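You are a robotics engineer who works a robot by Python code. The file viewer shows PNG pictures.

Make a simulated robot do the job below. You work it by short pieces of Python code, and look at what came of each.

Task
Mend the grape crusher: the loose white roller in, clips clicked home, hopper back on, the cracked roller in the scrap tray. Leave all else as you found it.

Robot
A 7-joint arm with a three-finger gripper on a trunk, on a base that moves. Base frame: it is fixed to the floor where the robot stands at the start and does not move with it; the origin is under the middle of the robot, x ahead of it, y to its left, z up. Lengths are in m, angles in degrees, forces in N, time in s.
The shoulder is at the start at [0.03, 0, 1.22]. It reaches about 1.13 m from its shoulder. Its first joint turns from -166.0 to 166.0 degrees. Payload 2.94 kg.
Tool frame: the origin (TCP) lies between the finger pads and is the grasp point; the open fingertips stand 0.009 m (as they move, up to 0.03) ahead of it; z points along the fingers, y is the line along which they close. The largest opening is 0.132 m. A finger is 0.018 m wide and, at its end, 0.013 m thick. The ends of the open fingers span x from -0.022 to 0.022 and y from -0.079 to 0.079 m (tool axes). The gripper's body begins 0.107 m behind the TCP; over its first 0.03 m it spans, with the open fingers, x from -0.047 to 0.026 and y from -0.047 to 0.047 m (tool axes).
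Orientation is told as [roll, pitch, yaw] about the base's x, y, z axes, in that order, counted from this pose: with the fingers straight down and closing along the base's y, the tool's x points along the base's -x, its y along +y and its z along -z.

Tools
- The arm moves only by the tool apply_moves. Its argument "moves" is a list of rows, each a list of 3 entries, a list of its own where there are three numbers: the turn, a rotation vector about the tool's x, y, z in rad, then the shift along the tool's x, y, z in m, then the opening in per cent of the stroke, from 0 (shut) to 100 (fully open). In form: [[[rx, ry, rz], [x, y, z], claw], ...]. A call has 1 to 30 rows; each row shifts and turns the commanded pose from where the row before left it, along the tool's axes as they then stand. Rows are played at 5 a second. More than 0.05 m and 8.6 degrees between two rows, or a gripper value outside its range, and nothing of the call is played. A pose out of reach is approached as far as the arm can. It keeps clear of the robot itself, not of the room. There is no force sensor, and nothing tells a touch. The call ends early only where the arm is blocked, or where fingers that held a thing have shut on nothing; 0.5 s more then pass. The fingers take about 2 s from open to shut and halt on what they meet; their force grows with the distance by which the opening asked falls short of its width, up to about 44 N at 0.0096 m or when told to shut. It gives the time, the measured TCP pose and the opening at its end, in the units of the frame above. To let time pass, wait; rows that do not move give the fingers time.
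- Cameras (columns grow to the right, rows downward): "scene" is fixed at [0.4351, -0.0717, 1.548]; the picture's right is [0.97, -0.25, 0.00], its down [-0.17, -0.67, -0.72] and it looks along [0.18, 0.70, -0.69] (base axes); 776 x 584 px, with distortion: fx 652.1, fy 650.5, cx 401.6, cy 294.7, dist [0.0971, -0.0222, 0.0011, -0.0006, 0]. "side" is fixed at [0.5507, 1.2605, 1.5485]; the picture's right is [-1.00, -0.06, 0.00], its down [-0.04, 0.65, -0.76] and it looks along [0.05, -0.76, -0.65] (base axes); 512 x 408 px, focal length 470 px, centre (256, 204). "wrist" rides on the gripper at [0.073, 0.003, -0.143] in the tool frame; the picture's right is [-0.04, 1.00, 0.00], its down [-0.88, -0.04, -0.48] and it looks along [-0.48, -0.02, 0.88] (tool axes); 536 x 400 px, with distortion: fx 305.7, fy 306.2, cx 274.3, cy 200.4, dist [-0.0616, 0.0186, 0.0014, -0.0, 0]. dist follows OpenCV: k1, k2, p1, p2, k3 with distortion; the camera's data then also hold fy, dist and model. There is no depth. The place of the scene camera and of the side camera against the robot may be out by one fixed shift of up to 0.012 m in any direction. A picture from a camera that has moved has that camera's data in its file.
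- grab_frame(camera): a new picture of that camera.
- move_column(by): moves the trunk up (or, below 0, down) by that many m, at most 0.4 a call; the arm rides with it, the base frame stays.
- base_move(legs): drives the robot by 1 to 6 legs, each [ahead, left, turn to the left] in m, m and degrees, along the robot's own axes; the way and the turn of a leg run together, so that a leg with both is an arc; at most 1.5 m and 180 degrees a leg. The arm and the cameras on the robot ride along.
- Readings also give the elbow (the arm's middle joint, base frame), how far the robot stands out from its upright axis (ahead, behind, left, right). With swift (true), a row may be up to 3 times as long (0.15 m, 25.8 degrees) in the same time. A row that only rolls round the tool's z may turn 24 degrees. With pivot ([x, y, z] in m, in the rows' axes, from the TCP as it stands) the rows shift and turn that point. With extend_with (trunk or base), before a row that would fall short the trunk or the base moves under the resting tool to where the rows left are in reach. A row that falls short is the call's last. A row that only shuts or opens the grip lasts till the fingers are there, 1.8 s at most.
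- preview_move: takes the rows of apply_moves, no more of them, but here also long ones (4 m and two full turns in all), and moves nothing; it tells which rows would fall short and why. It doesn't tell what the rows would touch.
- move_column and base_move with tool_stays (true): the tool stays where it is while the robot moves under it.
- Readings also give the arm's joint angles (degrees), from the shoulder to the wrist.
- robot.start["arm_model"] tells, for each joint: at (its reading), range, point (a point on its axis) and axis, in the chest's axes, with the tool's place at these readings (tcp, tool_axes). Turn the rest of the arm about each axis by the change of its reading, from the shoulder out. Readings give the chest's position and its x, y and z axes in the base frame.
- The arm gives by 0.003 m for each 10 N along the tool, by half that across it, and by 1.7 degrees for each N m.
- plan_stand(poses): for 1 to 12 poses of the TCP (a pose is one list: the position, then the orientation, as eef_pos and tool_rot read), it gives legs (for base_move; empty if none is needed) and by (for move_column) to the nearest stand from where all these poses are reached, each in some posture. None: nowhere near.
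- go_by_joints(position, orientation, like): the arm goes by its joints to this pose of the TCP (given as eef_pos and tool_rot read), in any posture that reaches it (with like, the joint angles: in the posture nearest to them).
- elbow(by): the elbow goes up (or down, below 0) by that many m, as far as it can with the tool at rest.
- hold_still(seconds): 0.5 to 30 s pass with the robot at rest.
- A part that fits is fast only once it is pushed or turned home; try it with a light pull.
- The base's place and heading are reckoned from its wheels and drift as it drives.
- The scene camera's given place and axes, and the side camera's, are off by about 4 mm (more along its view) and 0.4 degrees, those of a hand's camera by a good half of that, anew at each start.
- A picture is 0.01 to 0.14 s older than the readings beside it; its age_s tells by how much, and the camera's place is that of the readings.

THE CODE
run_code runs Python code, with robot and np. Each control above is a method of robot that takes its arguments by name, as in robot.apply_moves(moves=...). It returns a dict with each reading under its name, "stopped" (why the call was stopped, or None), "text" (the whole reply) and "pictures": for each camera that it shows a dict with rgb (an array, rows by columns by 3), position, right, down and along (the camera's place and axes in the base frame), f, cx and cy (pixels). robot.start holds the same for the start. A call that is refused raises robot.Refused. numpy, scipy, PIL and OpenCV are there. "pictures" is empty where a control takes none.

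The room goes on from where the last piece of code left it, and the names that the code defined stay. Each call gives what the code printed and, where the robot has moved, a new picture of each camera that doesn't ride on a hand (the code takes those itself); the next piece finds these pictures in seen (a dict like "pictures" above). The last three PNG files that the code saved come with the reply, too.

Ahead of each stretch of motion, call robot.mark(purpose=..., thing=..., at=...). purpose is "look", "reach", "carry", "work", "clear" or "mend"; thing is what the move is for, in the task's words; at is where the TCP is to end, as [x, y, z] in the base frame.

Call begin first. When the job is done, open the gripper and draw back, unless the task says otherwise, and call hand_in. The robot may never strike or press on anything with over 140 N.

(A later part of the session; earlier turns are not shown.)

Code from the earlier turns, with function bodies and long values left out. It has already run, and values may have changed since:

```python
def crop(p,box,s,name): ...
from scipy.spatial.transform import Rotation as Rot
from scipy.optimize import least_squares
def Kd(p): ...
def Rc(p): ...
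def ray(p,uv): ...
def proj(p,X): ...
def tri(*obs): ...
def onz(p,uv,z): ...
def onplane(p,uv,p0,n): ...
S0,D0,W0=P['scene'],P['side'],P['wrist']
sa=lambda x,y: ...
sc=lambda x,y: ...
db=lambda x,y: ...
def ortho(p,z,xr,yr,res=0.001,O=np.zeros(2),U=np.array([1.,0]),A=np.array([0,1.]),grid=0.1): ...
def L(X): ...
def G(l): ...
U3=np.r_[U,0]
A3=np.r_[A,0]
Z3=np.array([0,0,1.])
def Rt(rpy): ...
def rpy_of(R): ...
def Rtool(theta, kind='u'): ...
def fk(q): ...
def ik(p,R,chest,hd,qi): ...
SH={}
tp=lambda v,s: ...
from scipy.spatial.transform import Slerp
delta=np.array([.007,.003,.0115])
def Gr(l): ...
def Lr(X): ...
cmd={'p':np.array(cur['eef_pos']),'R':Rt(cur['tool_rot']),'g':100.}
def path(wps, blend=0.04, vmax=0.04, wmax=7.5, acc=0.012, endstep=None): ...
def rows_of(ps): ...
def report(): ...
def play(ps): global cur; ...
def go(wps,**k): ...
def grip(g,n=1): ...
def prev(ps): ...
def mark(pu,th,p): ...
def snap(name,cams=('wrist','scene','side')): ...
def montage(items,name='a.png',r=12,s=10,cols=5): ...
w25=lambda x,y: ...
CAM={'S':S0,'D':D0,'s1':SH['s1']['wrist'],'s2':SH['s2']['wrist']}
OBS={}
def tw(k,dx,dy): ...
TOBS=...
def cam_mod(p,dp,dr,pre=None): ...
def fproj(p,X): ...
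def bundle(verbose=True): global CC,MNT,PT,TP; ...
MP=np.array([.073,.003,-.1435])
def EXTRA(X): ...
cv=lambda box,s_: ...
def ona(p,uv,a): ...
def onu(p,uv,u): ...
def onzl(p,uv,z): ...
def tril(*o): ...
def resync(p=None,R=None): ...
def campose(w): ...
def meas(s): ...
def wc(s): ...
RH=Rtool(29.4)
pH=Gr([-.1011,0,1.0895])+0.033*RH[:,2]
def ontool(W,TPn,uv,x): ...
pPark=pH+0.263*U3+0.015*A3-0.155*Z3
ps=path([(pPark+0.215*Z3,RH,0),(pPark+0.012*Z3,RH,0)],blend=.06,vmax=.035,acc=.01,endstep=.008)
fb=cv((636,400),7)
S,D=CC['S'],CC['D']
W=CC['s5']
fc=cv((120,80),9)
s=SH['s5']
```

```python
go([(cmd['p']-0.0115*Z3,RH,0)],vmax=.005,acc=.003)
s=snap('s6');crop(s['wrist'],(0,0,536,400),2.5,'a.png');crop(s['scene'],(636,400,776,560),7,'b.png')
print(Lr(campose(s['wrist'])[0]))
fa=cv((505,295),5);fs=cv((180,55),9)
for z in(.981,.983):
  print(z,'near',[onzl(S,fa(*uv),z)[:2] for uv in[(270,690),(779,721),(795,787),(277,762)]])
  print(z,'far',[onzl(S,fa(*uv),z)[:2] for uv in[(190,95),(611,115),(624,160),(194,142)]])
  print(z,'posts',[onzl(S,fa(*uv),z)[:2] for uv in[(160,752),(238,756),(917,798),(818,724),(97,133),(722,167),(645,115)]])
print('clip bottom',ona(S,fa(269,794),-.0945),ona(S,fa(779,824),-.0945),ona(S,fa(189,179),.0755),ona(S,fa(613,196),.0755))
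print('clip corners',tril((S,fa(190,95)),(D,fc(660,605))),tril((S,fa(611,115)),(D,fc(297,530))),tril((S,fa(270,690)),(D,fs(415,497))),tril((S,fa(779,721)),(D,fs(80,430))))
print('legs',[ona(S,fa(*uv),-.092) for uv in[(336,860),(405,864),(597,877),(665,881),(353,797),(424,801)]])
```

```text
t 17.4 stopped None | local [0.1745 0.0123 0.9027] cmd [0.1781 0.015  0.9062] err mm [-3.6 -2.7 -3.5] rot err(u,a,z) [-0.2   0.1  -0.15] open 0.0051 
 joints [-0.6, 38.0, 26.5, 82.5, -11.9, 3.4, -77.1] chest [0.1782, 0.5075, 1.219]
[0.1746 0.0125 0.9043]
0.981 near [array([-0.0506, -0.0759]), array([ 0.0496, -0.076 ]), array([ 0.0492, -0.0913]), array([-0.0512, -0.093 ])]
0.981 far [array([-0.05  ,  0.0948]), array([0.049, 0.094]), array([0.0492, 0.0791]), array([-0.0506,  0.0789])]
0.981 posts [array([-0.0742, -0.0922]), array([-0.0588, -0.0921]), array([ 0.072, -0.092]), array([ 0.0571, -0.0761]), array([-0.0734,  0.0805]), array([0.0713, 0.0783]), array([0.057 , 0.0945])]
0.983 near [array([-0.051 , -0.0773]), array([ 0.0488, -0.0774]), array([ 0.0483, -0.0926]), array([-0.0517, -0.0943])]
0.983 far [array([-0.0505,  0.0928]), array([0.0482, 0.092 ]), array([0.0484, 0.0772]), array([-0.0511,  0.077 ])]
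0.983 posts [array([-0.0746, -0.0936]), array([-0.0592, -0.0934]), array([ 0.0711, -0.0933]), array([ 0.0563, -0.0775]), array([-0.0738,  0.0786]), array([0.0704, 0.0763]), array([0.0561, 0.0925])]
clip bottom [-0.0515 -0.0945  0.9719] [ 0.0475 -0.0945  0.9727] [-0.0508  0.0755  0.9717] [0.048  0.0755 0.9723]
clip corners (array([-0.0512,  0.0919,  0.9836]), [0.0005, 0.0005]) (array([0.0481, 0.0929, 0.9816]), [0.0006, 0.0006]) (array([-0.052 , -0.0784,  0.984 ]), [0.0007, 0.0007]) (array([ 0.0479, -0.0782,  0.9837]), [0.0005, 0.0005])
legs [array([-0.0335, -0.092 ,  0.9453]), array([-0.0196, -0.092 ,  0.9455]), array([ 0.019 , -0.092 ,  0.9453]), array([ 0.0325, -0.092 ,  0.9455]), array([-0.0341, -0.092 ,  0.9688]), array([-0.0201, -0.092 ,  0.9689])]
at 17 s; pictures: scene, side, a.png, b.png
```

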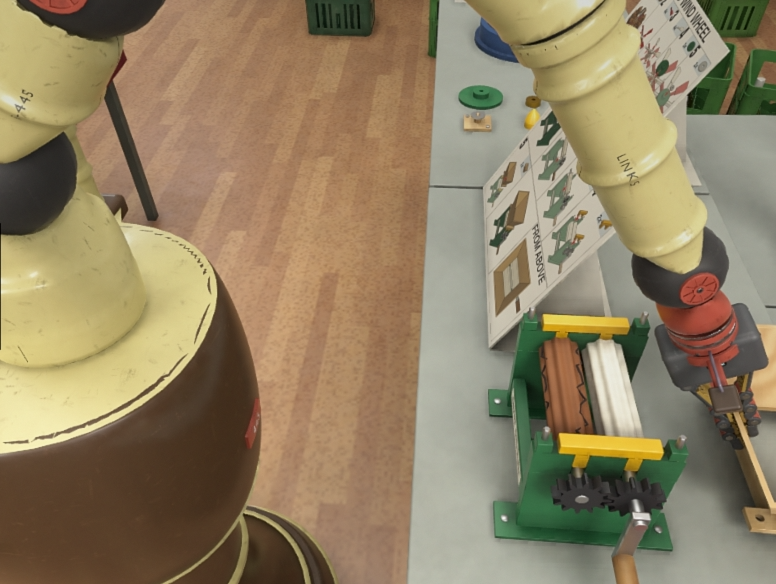

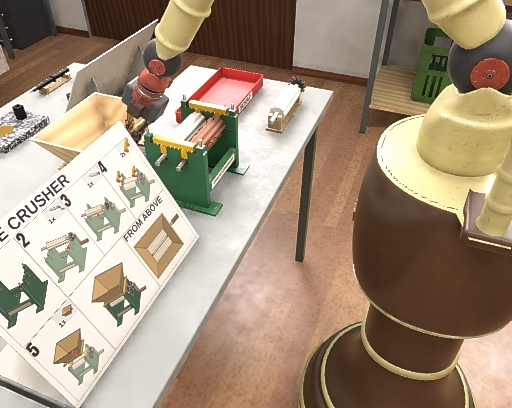

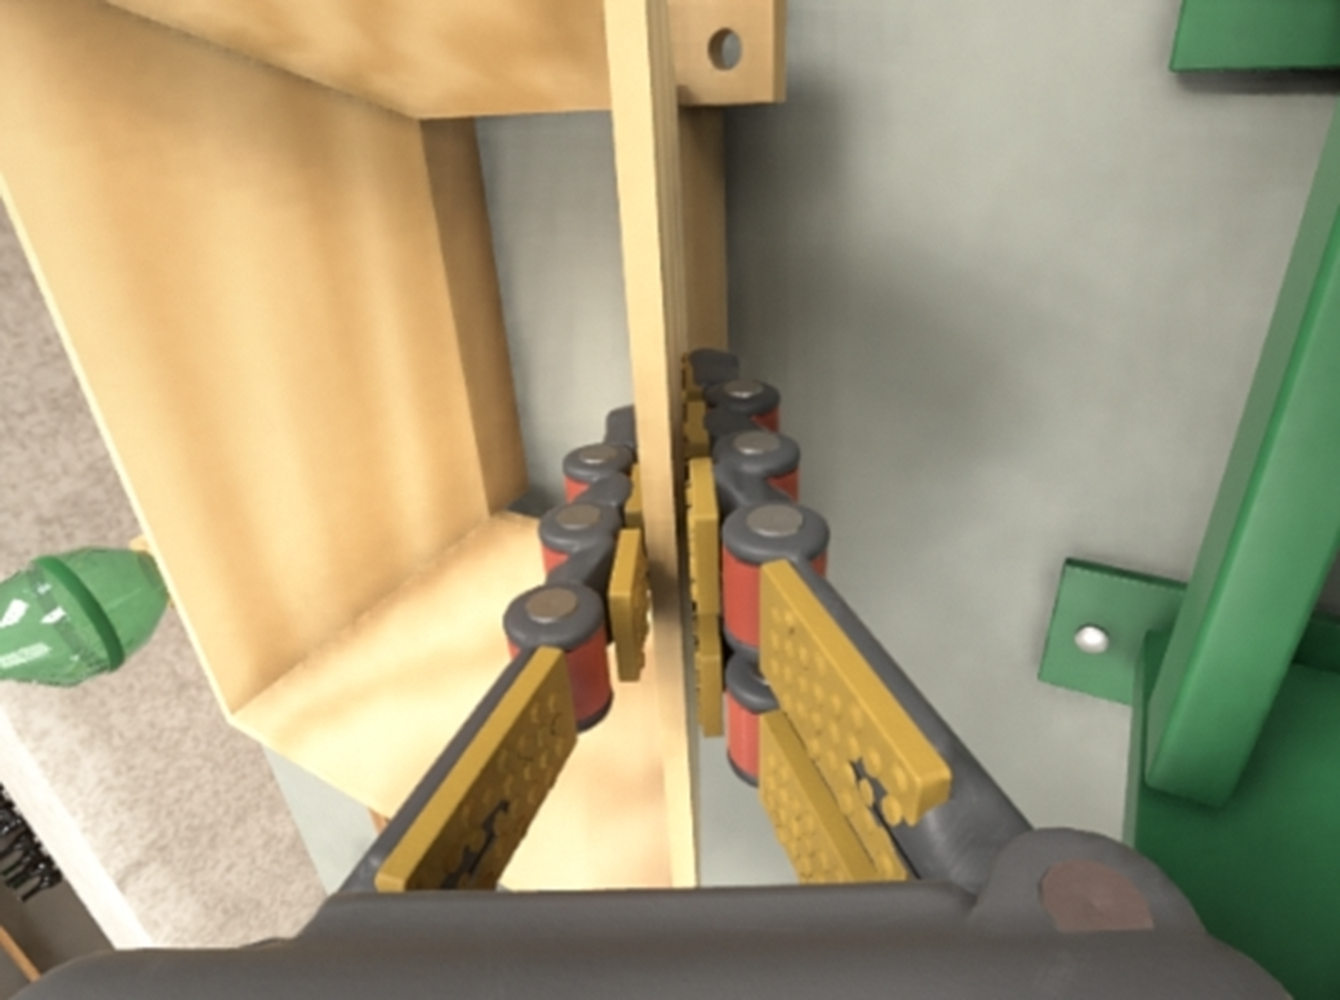

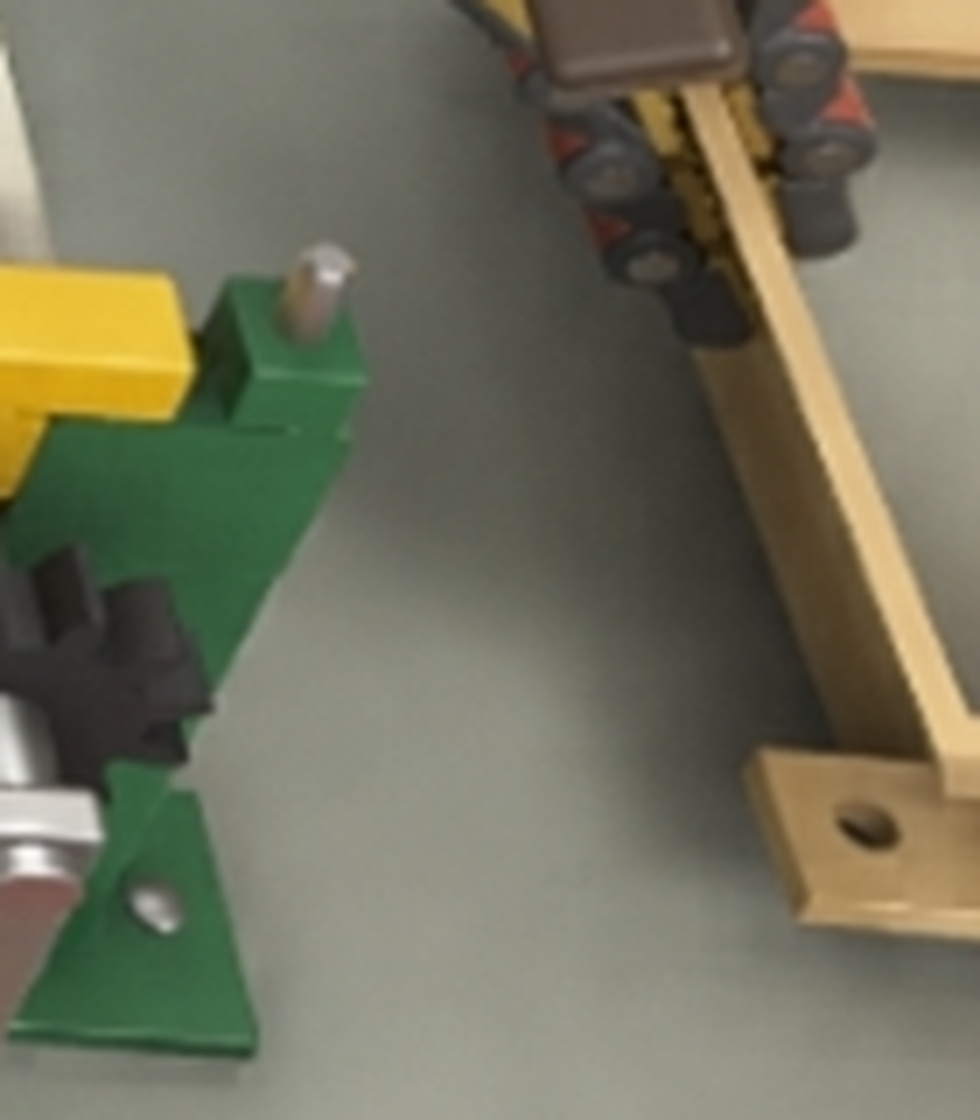

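```python
resync(*meas(SH['s6']))
pParkM,RParkM=cmd['p'].copy(),cmd['R'].copy()
RC=Rtool(0,'a')
pC1=Gr([-.001,.0855,1.0]);pC2=Gr([-.001,-.0855,1.0])
pout=pParkM-0.085*RParkM[:,2]
mark('clear','hopper',pout)
ps=path([(pout,RParkM,24),(Gr([.06,.05,1.085]),Slerp([0,1],Rot.from_matrix([RParkM,RC]))(.55).as_matrix(),28),(pC1+0.05*Z3,RC,30)],blend=[.02,.08])
ps=[(p,R,max(g,24)) for p,R,g in ps]
play([(pParkM,RParkM,24)])
s=snap('s7')
mark('reach','clips',pC1)
prev(ps);play(ps)
s=snap('s8');crop(s['wrist'],(0,0,536,400),2.5,'a.png');crop(s['scene'],(505,200,695,430),5,'b.png');crop(SH['s7']['wrist'],(0,0,536,400),2.5,'c.png')
print(Lr(campose(s['wrist'])[0]))
```

```text
t 18.4 stopped None | local [0.176  0.0102 0.9051] cmd [0.1745 0.0124 0.9035] err mm [ 1.5 -2.2  1.6] rot err(u,a,z) [-0.16 -0.   -0.06] open 0.0322 
 joints [-0.6, 38.3, 26.0, 82.6, -11.3, 3.5, -77.8] chest [0.1762, 0.5072, 1.2197]
17 every row is in reach
t 22.2 stopped None | local [0.0005 0.0849 1.0487] cmd [-0.001   0.0855  1.05  ] err mm [ 1.5 -0.6 -1.3] rot err(u,a,z) [ 0.2   0.1  -0.25] open 0.0383 
 joints [-7.6, 18.0, 25.6, 90.2, 0.4, 46.0, 7.9] chest [0.1753, 0.5087, 1.2184]
[0.0009 0.0852 1.0501]
at 22 s; pictures: scene, side, a.png, b.png, c.png
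```

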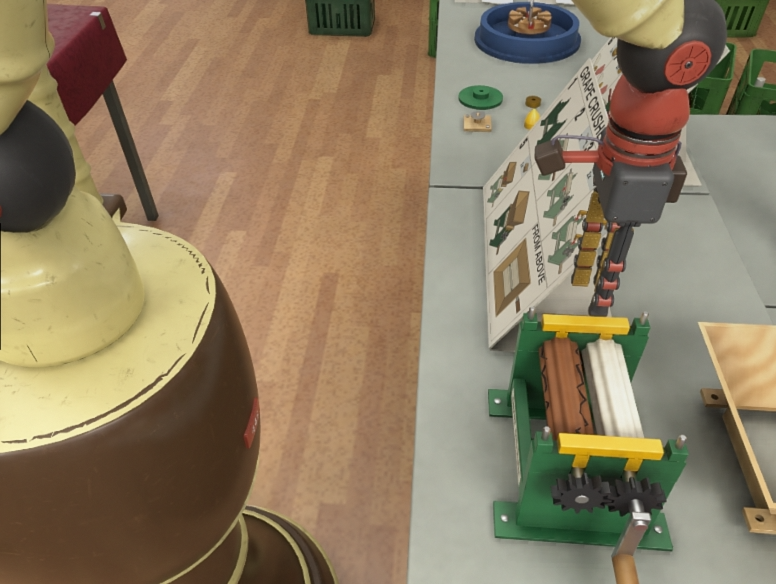

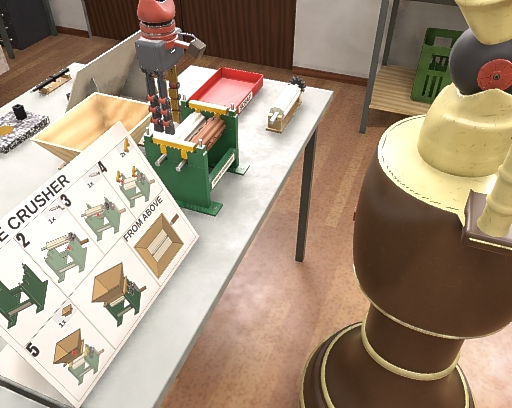

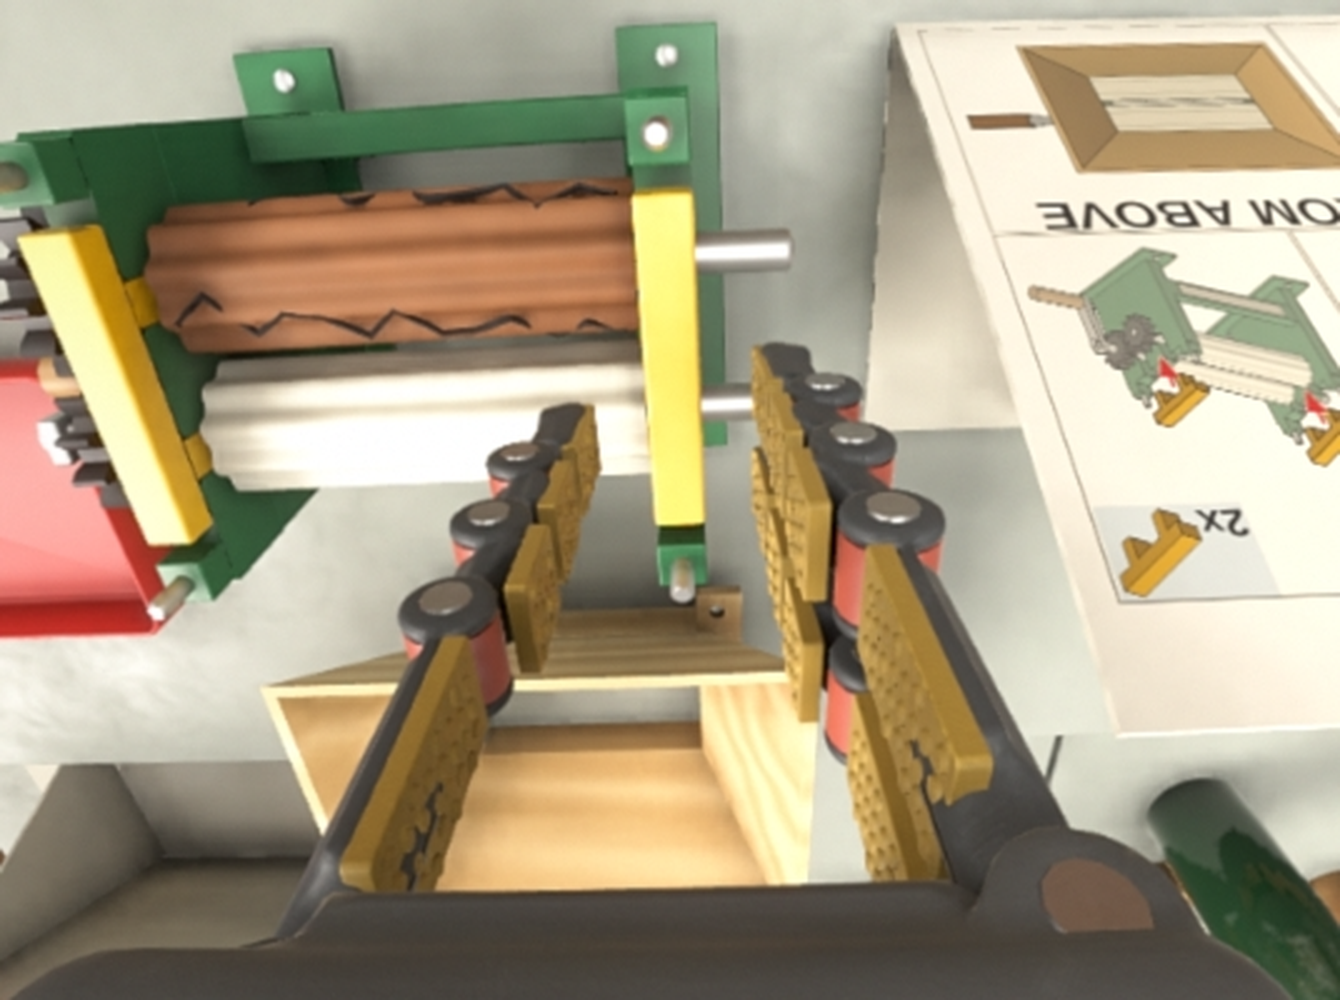

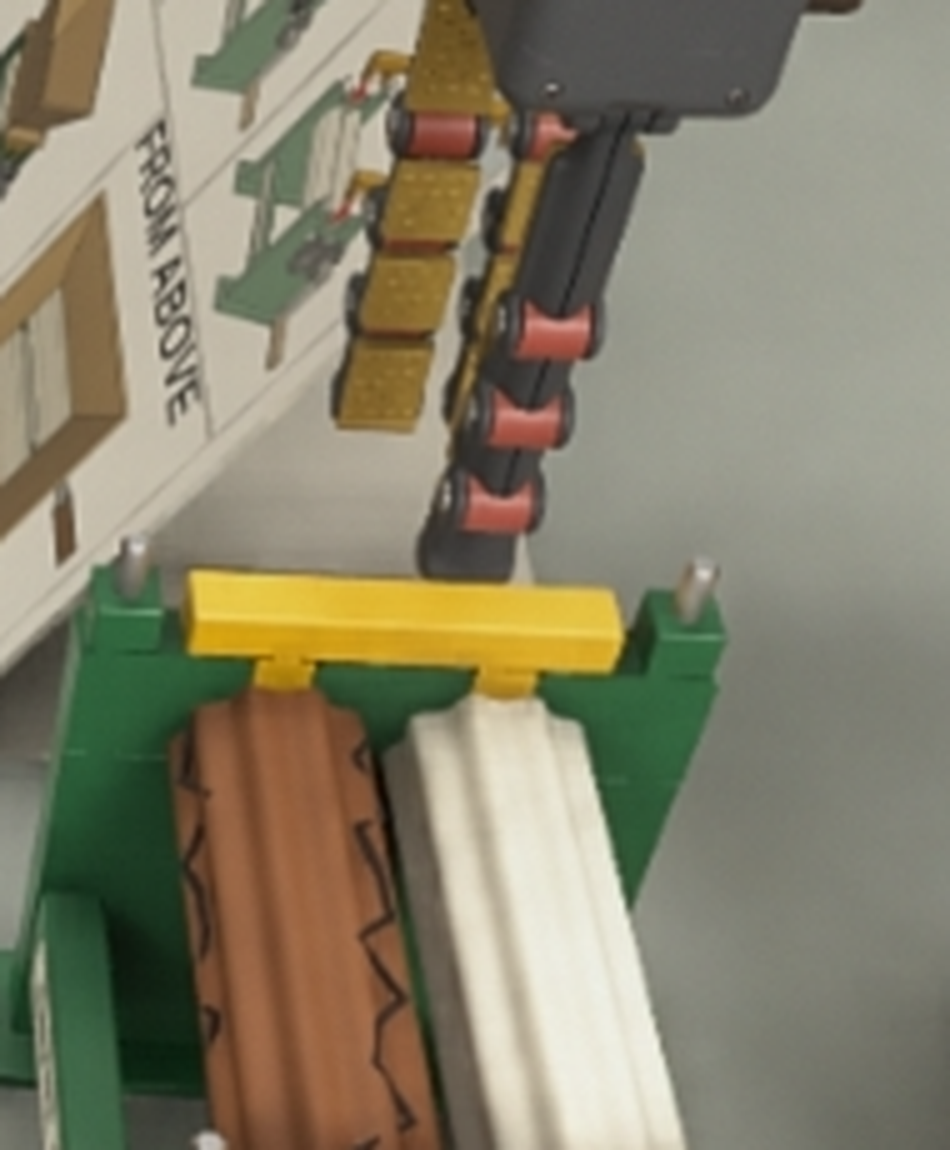

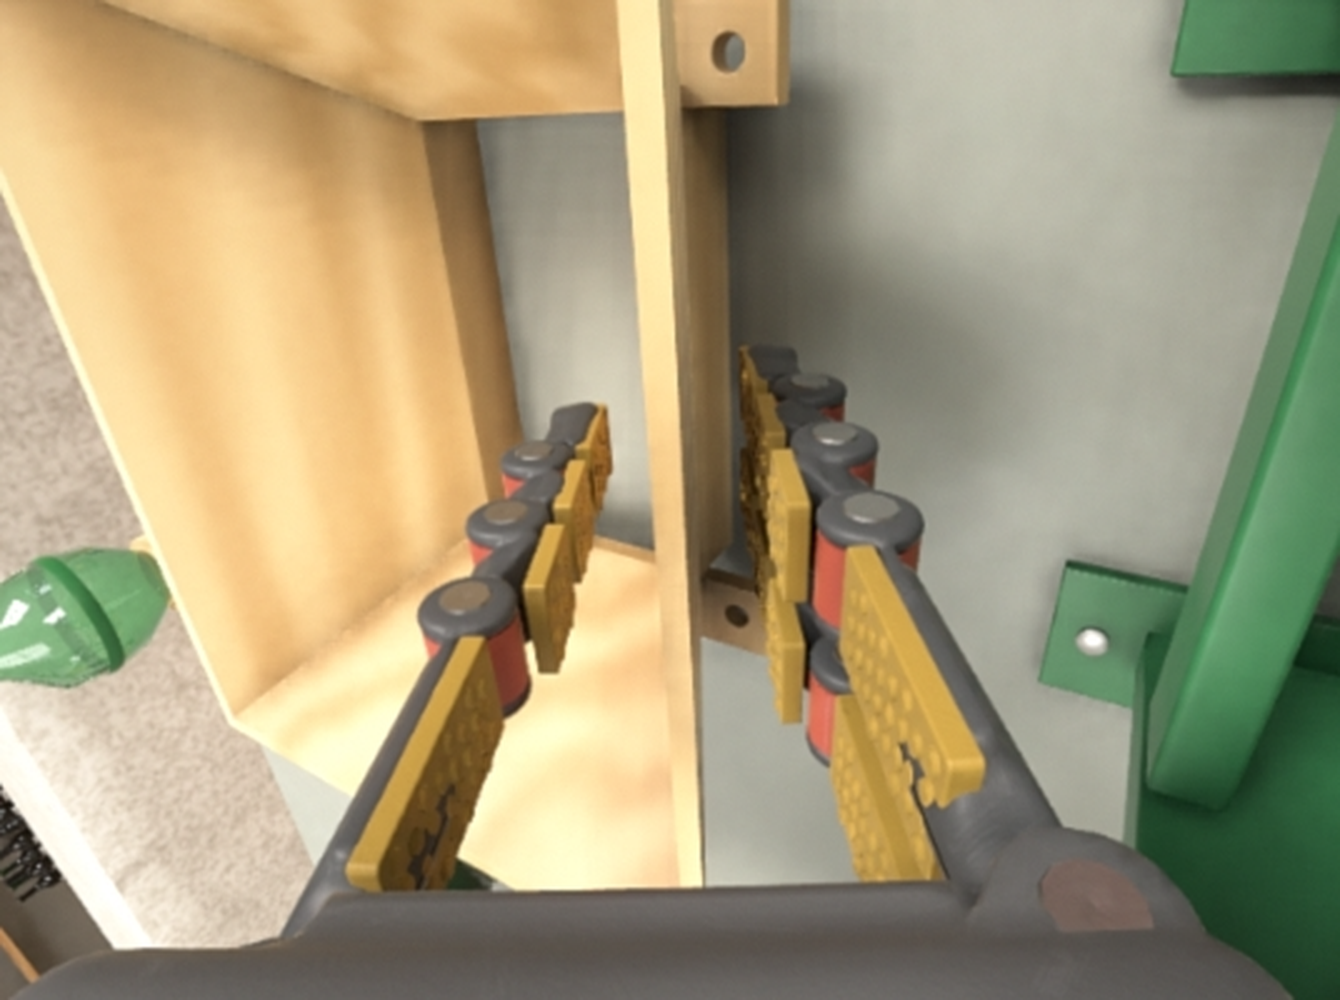

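```python
CAM['s8']=SH['s8']['wrist'];CAM['S5']=SH['s5']['scene'];CAM['D5']=SH['s5']['side']
new={('screw-y-x','s8'):w25(284,80),('screw+y-x','s8'):w25(667,54),('foot2','s8'):w25(616,27),('foot+y-x corner','s8'):w25(717,23),('foot3','s8'):w25(330,47),('foot-y-x corner','s8'):w25(234,54),
('c1a','s8'):w25(693,194),('c1b','s8'):w25(703,523),('c1c','s8'):w25(655,524),('c1d','s8'):w25(634,196),
('c1a','S'):fa(190,95),('c1b','S'):fa(611,115),('c1c','S'):fa(624,160),('c1d','S'):fa(194,142),
('c2a','s8'):w25(76,231),('c2b','s8'):w25(194,542),('c2c','s8'):w25(149,545),('c2d','s8'):w25(20,236),
('c2a','S'):fa(270,690),('c2b','S'):fa(779,721),('c2c','S'):fa(795,787),('c2d','S'):fa(277,762),
('pinA','s8'):w25(655,133),('pinA','S'):fa(136,69),('pinB','s8'):w25(683,594),('pinB','S'):fa(705,91),('pinC','s8'):w25(158,610),('pinC','S'):fa(889,712),
('pinD','S'):fa(208,667),('pinD','s4'):w25(796,56),('axle1','s8'):w25(792,248),('axle1','s1'):w25(234,792),('axle1','D'):db(391,695)}
CAM['s4']=SH['s4']['wrist']
montage([(k[0]+' '+k[1],CAM[{'S':'S5'}.get(k[1],k[1])],v) for k,v in new.items()],'a.png',r=10,s=10,cols=7)
```

```text
at 22 s; pictures: a.png
```

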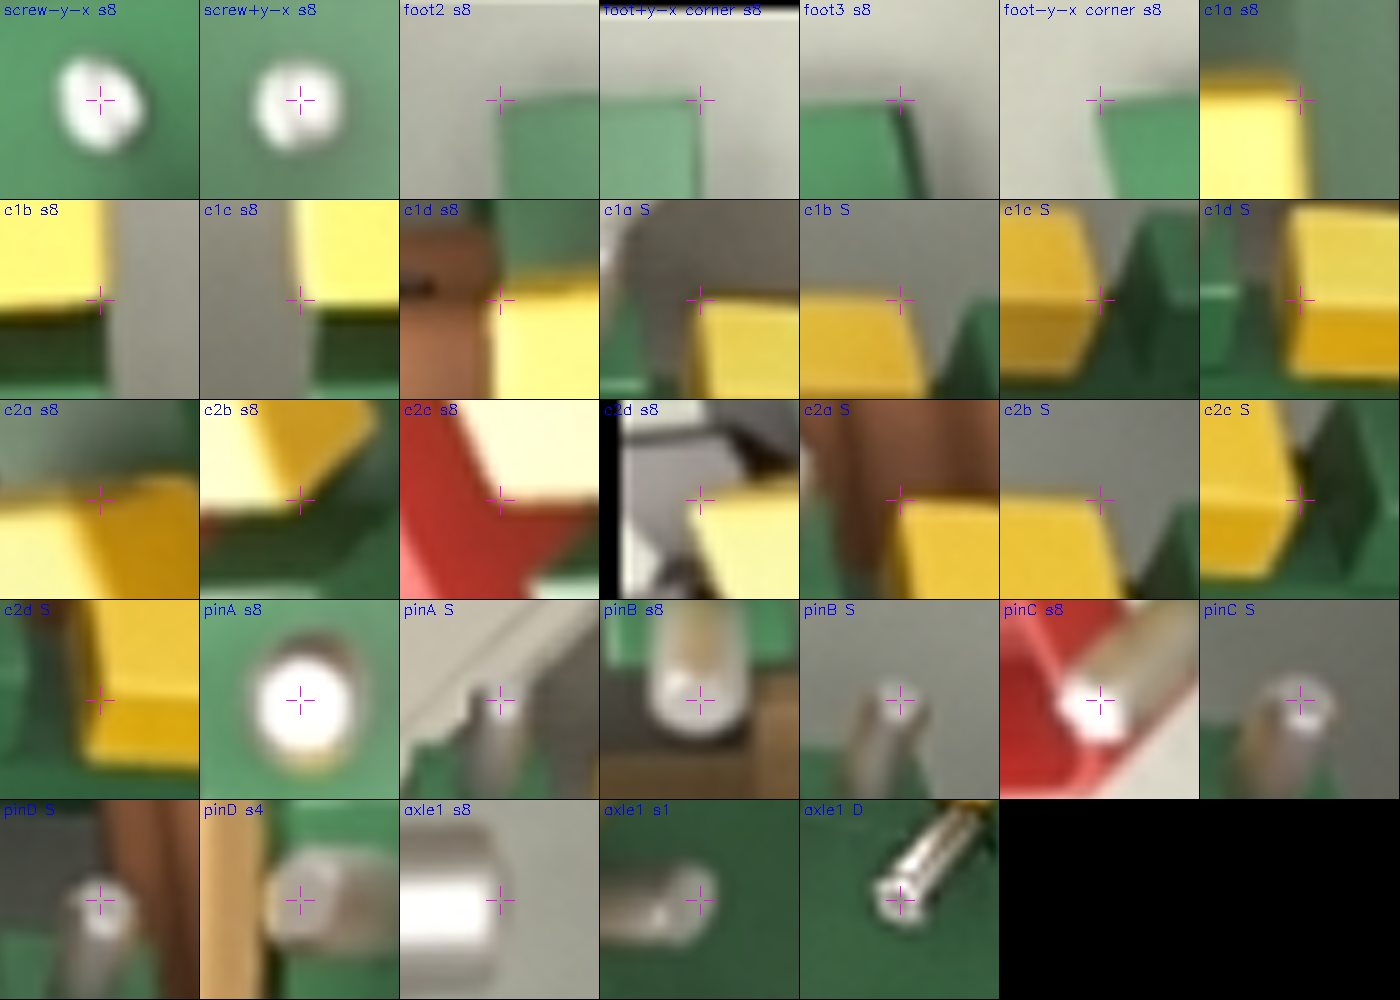

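```python
OBS.update(new)
for k,d in {('screw-y-x','s8'):(0,.4),('screw+y-x','s8'):(-.2,.4),('foot3','s8'):(-.7,.3),('c1a','s8'):(0,-.5),('c1b','s8'):(.4,.3),('c1c','s8'):(.5,.7),('c1d','s8'):(-.7,-.1),('c2a','s8'):(-2.8,.5),('c2b','s8'):(-1.3,.8),('c2c','s8'):(0,.4),('c2d','s8'):(-.7,.3),('c1c','S'):(-.3,.4),('c1d','S'):(.3,.6),('c1b','S'):(.4,0),('c2c','S'):(-.3,.6),('c2d','S'):(.8,-.7),('pinA','s8'):(.3,.4),('pinC','s8'):(-.8,.8),('pinC','S'):(.3,0),('pinD','S'):(.2,.3),('axle1','s8'):(-.3,.5),('axle1','s1'):(-.7,.4),('axle1','D'):(-.4,.2)}.items():tw(k,*d)
import inspect
def bundle(verbose=True):
    global CC,PT,MNT,TP,S,D
    names=sorted({k[0] for k in OBS});sn=sorted({k[1] for k in OBS if k[1] not in 'SD'}|{t[0] for t in TOBS})
    raw={'S':S0,'D':D0,**{n:SH[n]['wrist'] for n in sn}}
    def cams(x):
        C={'S':cam_mod(S0,x[4:7],x[7:10],x[:4]),'D':cam_mod(D0,x[10:13],x[13:16],x[:4])};TPs={}
        for i,n in enumerate(sn):
            e=x[22+6*i:28+6*i];R=SH[n]['R']
            C[n]=cam_mod(raw[n],R@x[16:19]+e[:3],R@x[19:22]+e[3:])
            Rw=Rot.from_rotvec(e[3:]).as_matrix()@campose(raw[n])[1];TPs[n]=(raw[n]['position']+e[:3]-Rw@MP,Rw)
        return C,TPs
    n0=22+6*len(sn);x0=np.zeros(n0);x0[:3]=-delta;C,_=cams(x0)
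    X0=np.array([tri(*[(C[k[1]],v) for k,v in OBS.items() if k[0]==n])[0] for n in names])
    d=np.radians(1);sig=np.r_[.02,.02,.02,.6*d,[.003]*3,[.25*d]*3,[.003]*3,[.25*d]*3,[.002]*3,[.15*d]*3]
    ms={n:meas(SH[n]) for n in sn}
    by={c:([names.index(k[0]) for k in OBS if k[1]==c],np.array([v for k,v in OBS.items() if k[1]==c])) for c in raw}
    def f(x,parts=False):
        C,TPs=cams(x);XA=x[n0:].reshape(-1,3);X=dict(zip(names,XA))
        r1={c:(fproj(C[c],XA[i])-v)/.45 for c,(i,v) in by.items() if len(i)}
        r2=[(fproj(C[n if c=='W' else c],TPs[n][0]+TPs[n][1]@np.array(t))-uv)/sg for n,c,t,uv,sg in TOBS]
        r3=[]
        for n in sn:
            M=TPs[n][1]@ms[n][1].T;r3.append(np.r_[(TPs[n][0]-ms[n][0])/.0009,np.array([M[2,1],M[0,2],M[1,0]])/(.15*d)])
        if parts:return r1,r2,r3
        return np.r_[np.concatenate([v.ravel() for v in r1.values()]),np.ravel(r2),np.ravel(r3),x[:22]/sig,EXTRA(X)]
    so=least_squares(f,np.r_[x0,X0.ravel()],x_scale=.002,loss='soft_l1',f_scale=2,max_nfev=30);x=so.x
    CC,TP=cams(x);PT=dict(zip(names,x[n0:].reshape(-1,3)));MNT=x[16:22];S,D=CC['S'],CC['D']
    r1,r2,r3=f(x,True)
    print('rms px',np.sqrt(np.mean(np.square(np.vstack(list(r1.values())))))*.45,'common',x[:3],np.degrees(x[3]),'mount',x[16:19],np.degrees(x[19:22]))
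    for c in r1:
        for i,r in zip(by[c][0],r1[c]):
            if np.linalg.norm(r)*.45>1.0:print('  res',c,names[i],r*.45)
    for n,r in zip(sn,r3):print(' ',n,(r*[.9,.9,.9,.15,.15,.15]).round(2))
    if verbose:
        for n in names:
            if n[0] not in 'k':print(n,Lr(PT[n]))
def EXTRA(X):
    gs=[[X[k][2] for k in X if k.startswith(p)] for p in('rim','foot','screw','card corner',('c1','c2'),('pinA','pinB','pinC','pinD'))]
    return np.concatenate([(np.array(v)-np.mean(v))/.0002 for v in gs])
bundle()
B3=np.c_[U3,A3,Z3]
def rerr(R,Rref): return (B3.T@Rot.from_matrix(R@Rref.T).as_rotvec(degrees=True)).round(2)
print('tool',Lr(TP['s8'][0]),rerr(TP['s8'][1],RC))
print([ontool(CC['s8'],TP['s8'],w25(*uv),x) for uv,x in [((443,598),.009),((893,507),.022),((520,452),.009),((824,381),.022)]])
```

```text
rms px 0.22707427842879502 common [-0.0068 -0.0024 -0.0082] -0.23368710866260786 mount [ 0.002   0.003  -0.0002] [ 0.0081 -0.2234 -0.0486]
  s1 [ 0.34 -0.14 -0.65 -0.04  0.03 -0.04]
  s2 [-0.73 -0.26  0.08  0.11  0.04 -0.01]
  s3 [ 0.2   0.38  0.21  0.05 -0.02  0.03]
  s4 [-0.44  0.59 -0.03  0.04 -0.01  0.07]
  s5 [ 0.38 -0.4  -0.   -0.02 -0.02  0.03]
  s8 [ 0.22 -0.13  0.38 -0.06  0.    0.04]
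axle1 [-0.0273  0.1232  0.9394]
c1a [-0.0507  0.092   0.9823]
c1b [0.0487 0.0912 0.9823]
c1c [0.0484 0.076  0.9823]
c1d [-0.0508  0.076   0.9823]
c2a [-0.0512 -0.078   0.9824]
c2b [ 0.0484 -0.0786  0.9824]
c2c [ 0.0482 -0.0936  0.9823]
c2d [-0.0509 -0.0933  0.9822]
card corner [-0.0979  0.1822  0.8147]
card corner2 [-0.0927  0.6017  0.8148]
fl1 [-0.0798 -0.0993  0.9908]
fl2 [-0.0795 -0.0732  0.99  ]
foot+y-x corner [-0.1015  0.1061  0.8138]
foot-y-x corner [-0.1021 -0.107   0.8138]
foot2 [-0.1014  0.0622  0.8138]
foot3 [-0.1021 -0.0638  0.8139]
footF3 [ 0.0979 -0.0645  0.8138]
pin-y-x [-0.0667 -0.0856  0.9976]
pinA [-0.066   0.0838  0.9992]
pinB [0.0638 0.0838 0.9992]
pinC [ 0.0633 -0.0862  0.9992]
pinD [-0.0664 -0.0852  0.9992]
rim+y+x [0.1031 0.1262 1.089 ]
rim+y-x [-0.1045  0.127   1.089 ]
rim-y+x [ 0.1016 -0.1298  1.0891]
rim-y-x [-0.1053 -0.1284  1.0891]
screw+y-x [-0.0899  0.0839  0.8164]
screw-y-x [-0.09   -0.0858  0.8164]
tipF [-0.1417 -0.0214  1.112 ]
tool [0.001  0.085  1.0498] [ 0.19  0.07 -0.26]
[array([ 0.009 , -0.0337, -0.0497]), array([ 0.022 ,  0.0328, -0.0498]), array([ 0.009 , -0.0321,  0.0027]), array([0.022 , 0.0314, 0.0028])]
at 22 s; pictures: none, as the robot has not moved
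```

```python
pins=np.array([PT[k] for k in('pinA','pinB','pinC','pinD')])
A=(PT['pinA']+PT['pinB']-PT['pinC']-PT['pinD']+PT['foot+y-x corner']-PT['foot-y-x corner'])[:2];uu=(PT['pinB']+PT['pinC']-PT['pinA']-PT['pinD']+PT['footF3']-PT['foot3'])[:2]
A=A+np.array([-uu[1],uu[0]]);A/=np.linalg.norm(A);U=np.array([A[1],-A[0]]);O=pins.mean(0)[:2]+delta[:2]
U3=np.r_[U,0];A3=np.r_[A,0];B3=np.c_[U3,A3,Z3];print(np.degrees(np.arctan2(U[1],U[0])))
for k in('c1a','c1b','c1c','c1d','c2a','c2b','c2c','c2d'):print(k,Lr(PT[k]))
RC=Rtool(0,'a');pC1=Gr([0,.0852,1.001]);pC2=Gr([0,-.0846,1.001])
resync(*TP['s8'])
mark('reach','clips',pC1)
play(path([(pC1,RC,24)],vmax=.018,acc=.008,endstep=.005)+[(pC1,RC,0)])
s=snap('s9');crop(s['wrist'],(0,0,536,400),2.5,'a.png');crop(s['scene'],(505,250,695,400),6,'b.png');crop(s['side'],(130,90,230,180),10,'c.png')
print(Lr(campose(s['wrist'])[0]))
```

```text
-18.130573033390824
c1a [-0.0497  0.0928  0.9823]
c1b [0.0497 0.0924 0.9823]
c1c [0.0495 0.0771 0.9823]
c1d [-0.0497  0.0769  0.9823]
c2a [-0.0496 -0.0772  0.9824]
c2b [ 0.0499 -0.0774  0.9824]
c2c [ 0.0498 -0.0925  0.9823]
c2d [-0.0493 -0.0925  0.9822]
t 24.5 stopped None | local [-0.0008  0.085   1.0007] cmd [0.     0.0852 1.001 ] err mm [-0.8 -0.2 -0.3] rot err(u,a,z) [-0.1   0.3   0.03] open 0.0161 
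 joints [-7.8, 20.9, 27.8, 89.9, 0.0, 41.2, 8.2] chest [0.1756, 0.5089, 1.2184]
[-0.0003  0.0864  1.0022]
at 25 s; pictures: scene, side, a.png, b.png, c.png
```

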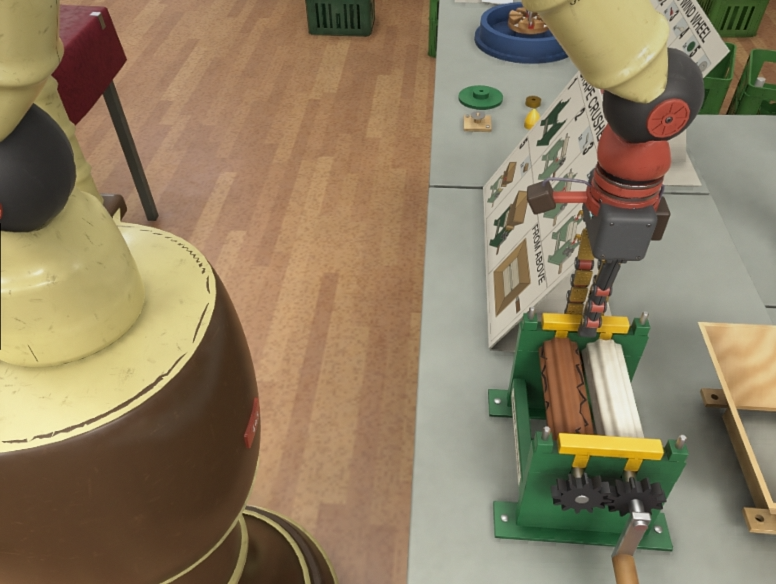

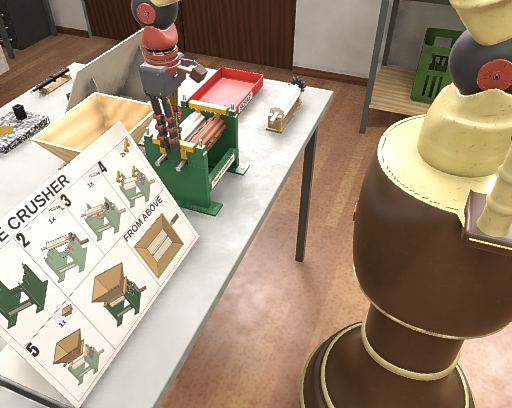

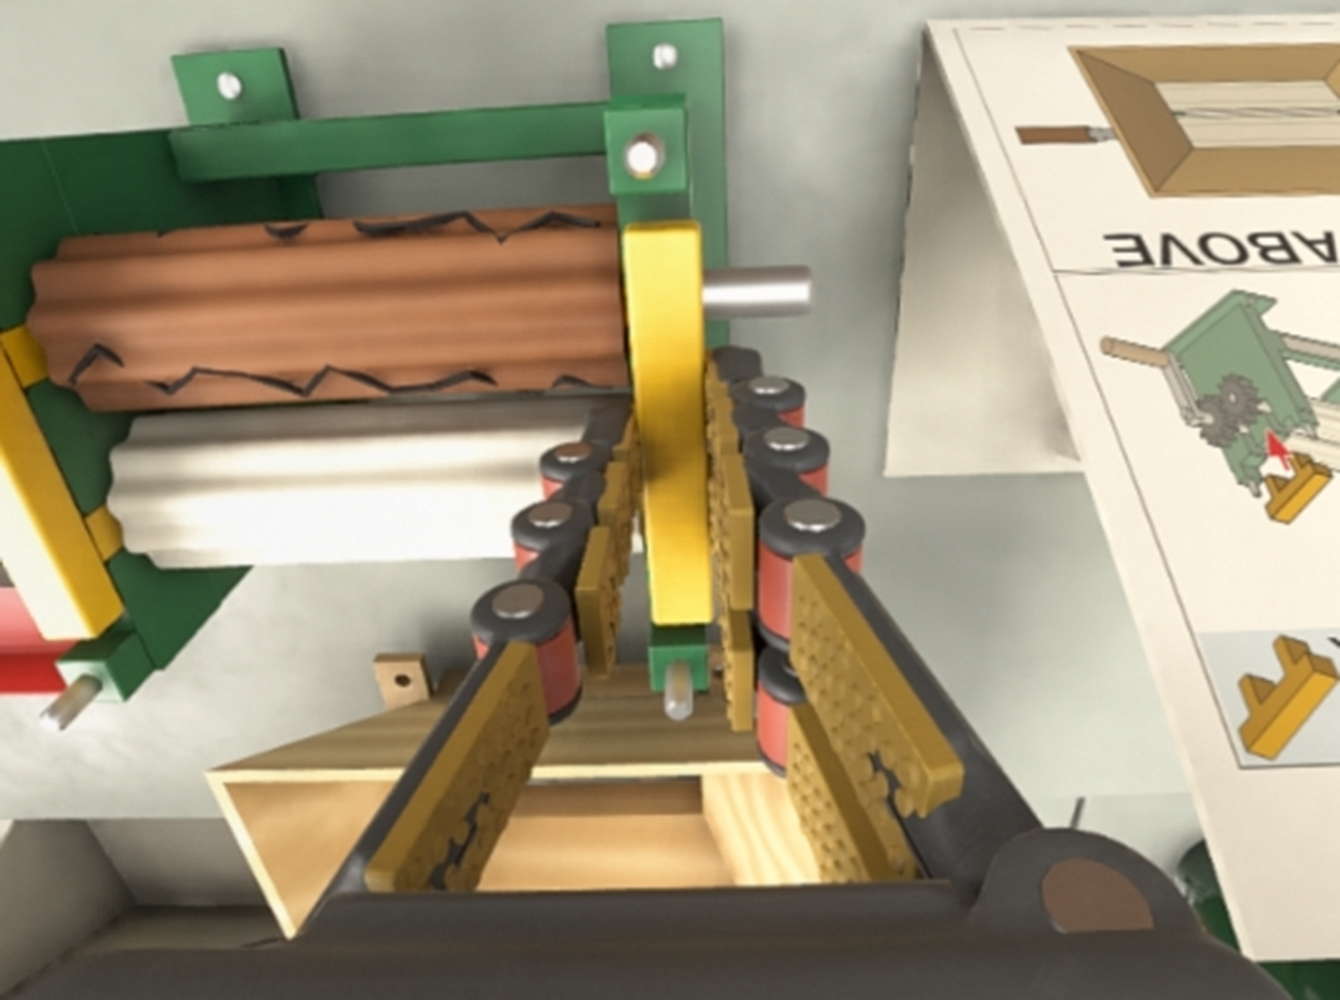

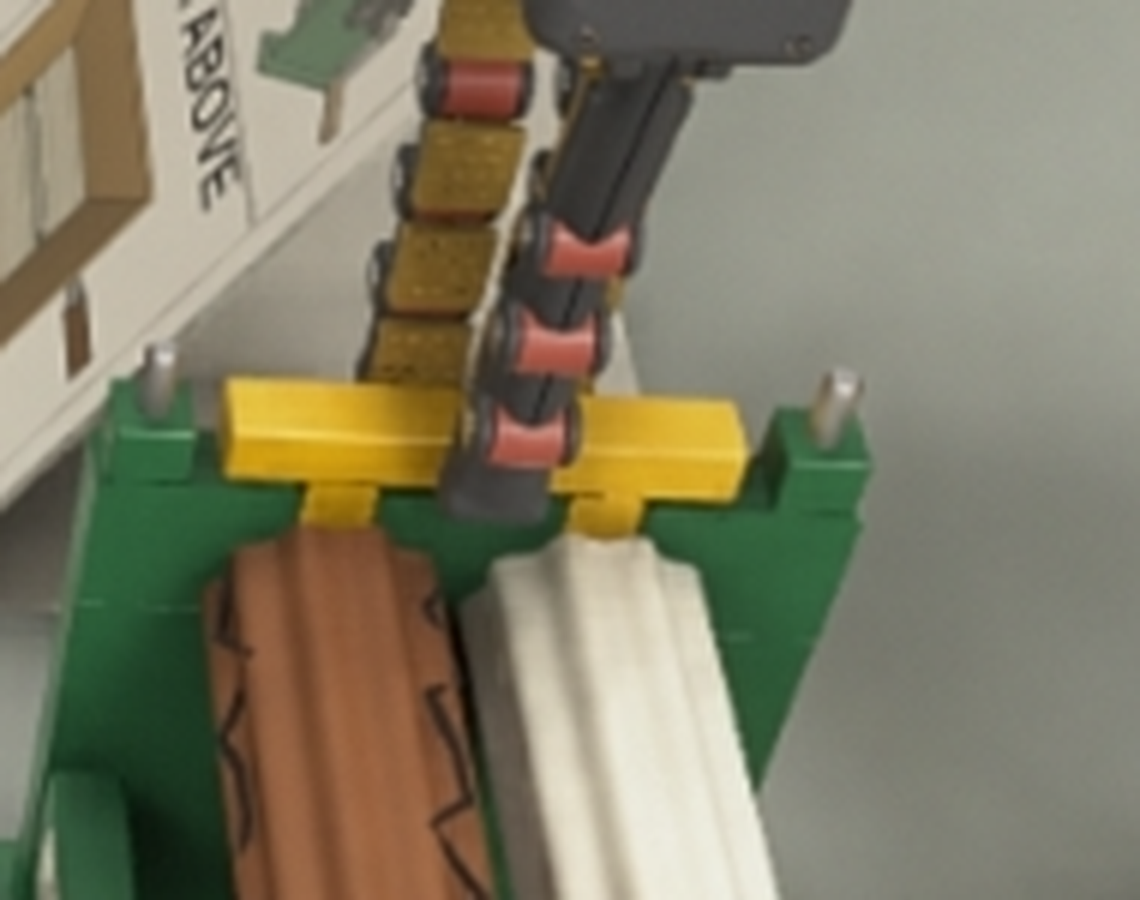

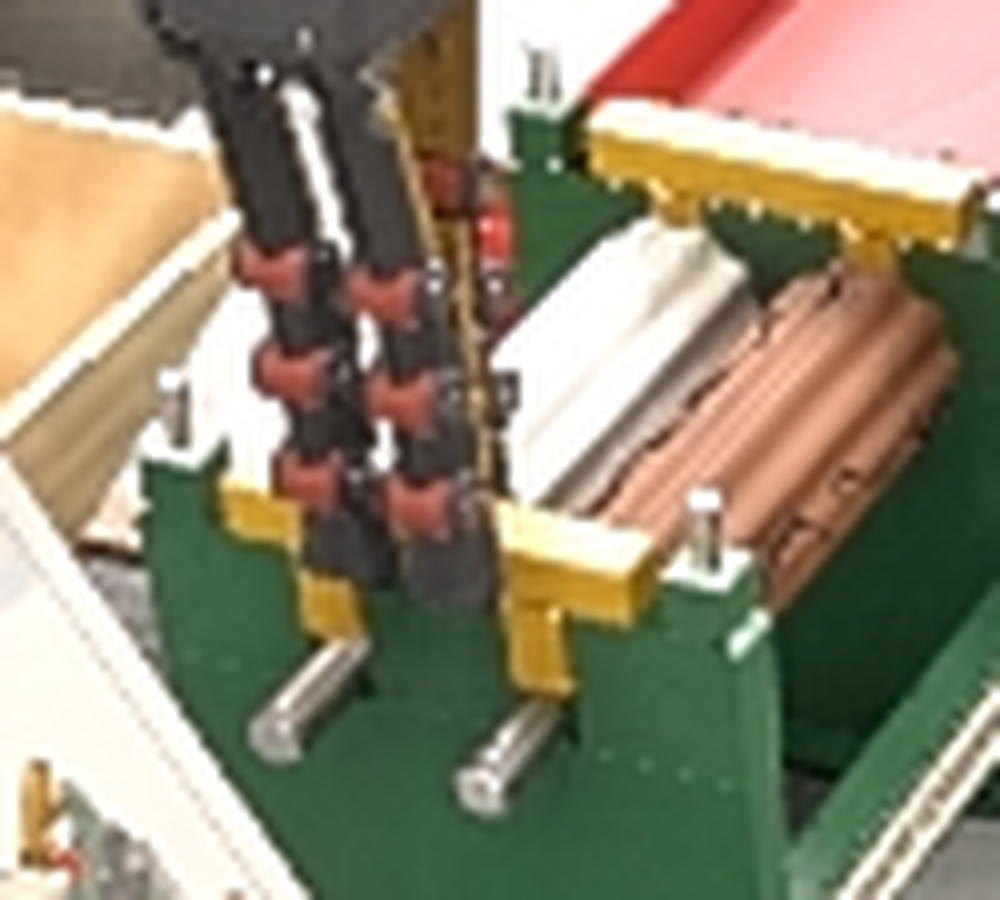

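```python
mark('work','clips',pC1+0.04*Z3)
go([(pC1+0.04*Z3,RC,0)],vmax=.008,acc=.002,endstep=.006)
s=snap('s10');crop(s['wrist'],(0,0,536,400),2.5,'a.png');crop(s['scene'],(505,250,695,400),6,'b.png');crop(s['side'],(130,90,230,180),10,'c.png')
print(Lr(campose(s['wrist'])[0]))
```

```text
t 26.4 stopped None | local [-0.0001  0.0852  1.042 ] cmd [0.     0.0852 1.041 ] err mm [-0.1 -0.   1. ] rot err(u,a,z) [-0.1   0.3   0.03] open 0.0161 
 joints [-7.7, 18.2, 26.1, 90.3, 0.0, 45.3, 8.2] chest [0.1752, 0.5088, 1.2184]
[-0.      0.0852  1.0415]
at 26 s; pictures: scene, side, a.png, b.png, c.png
```

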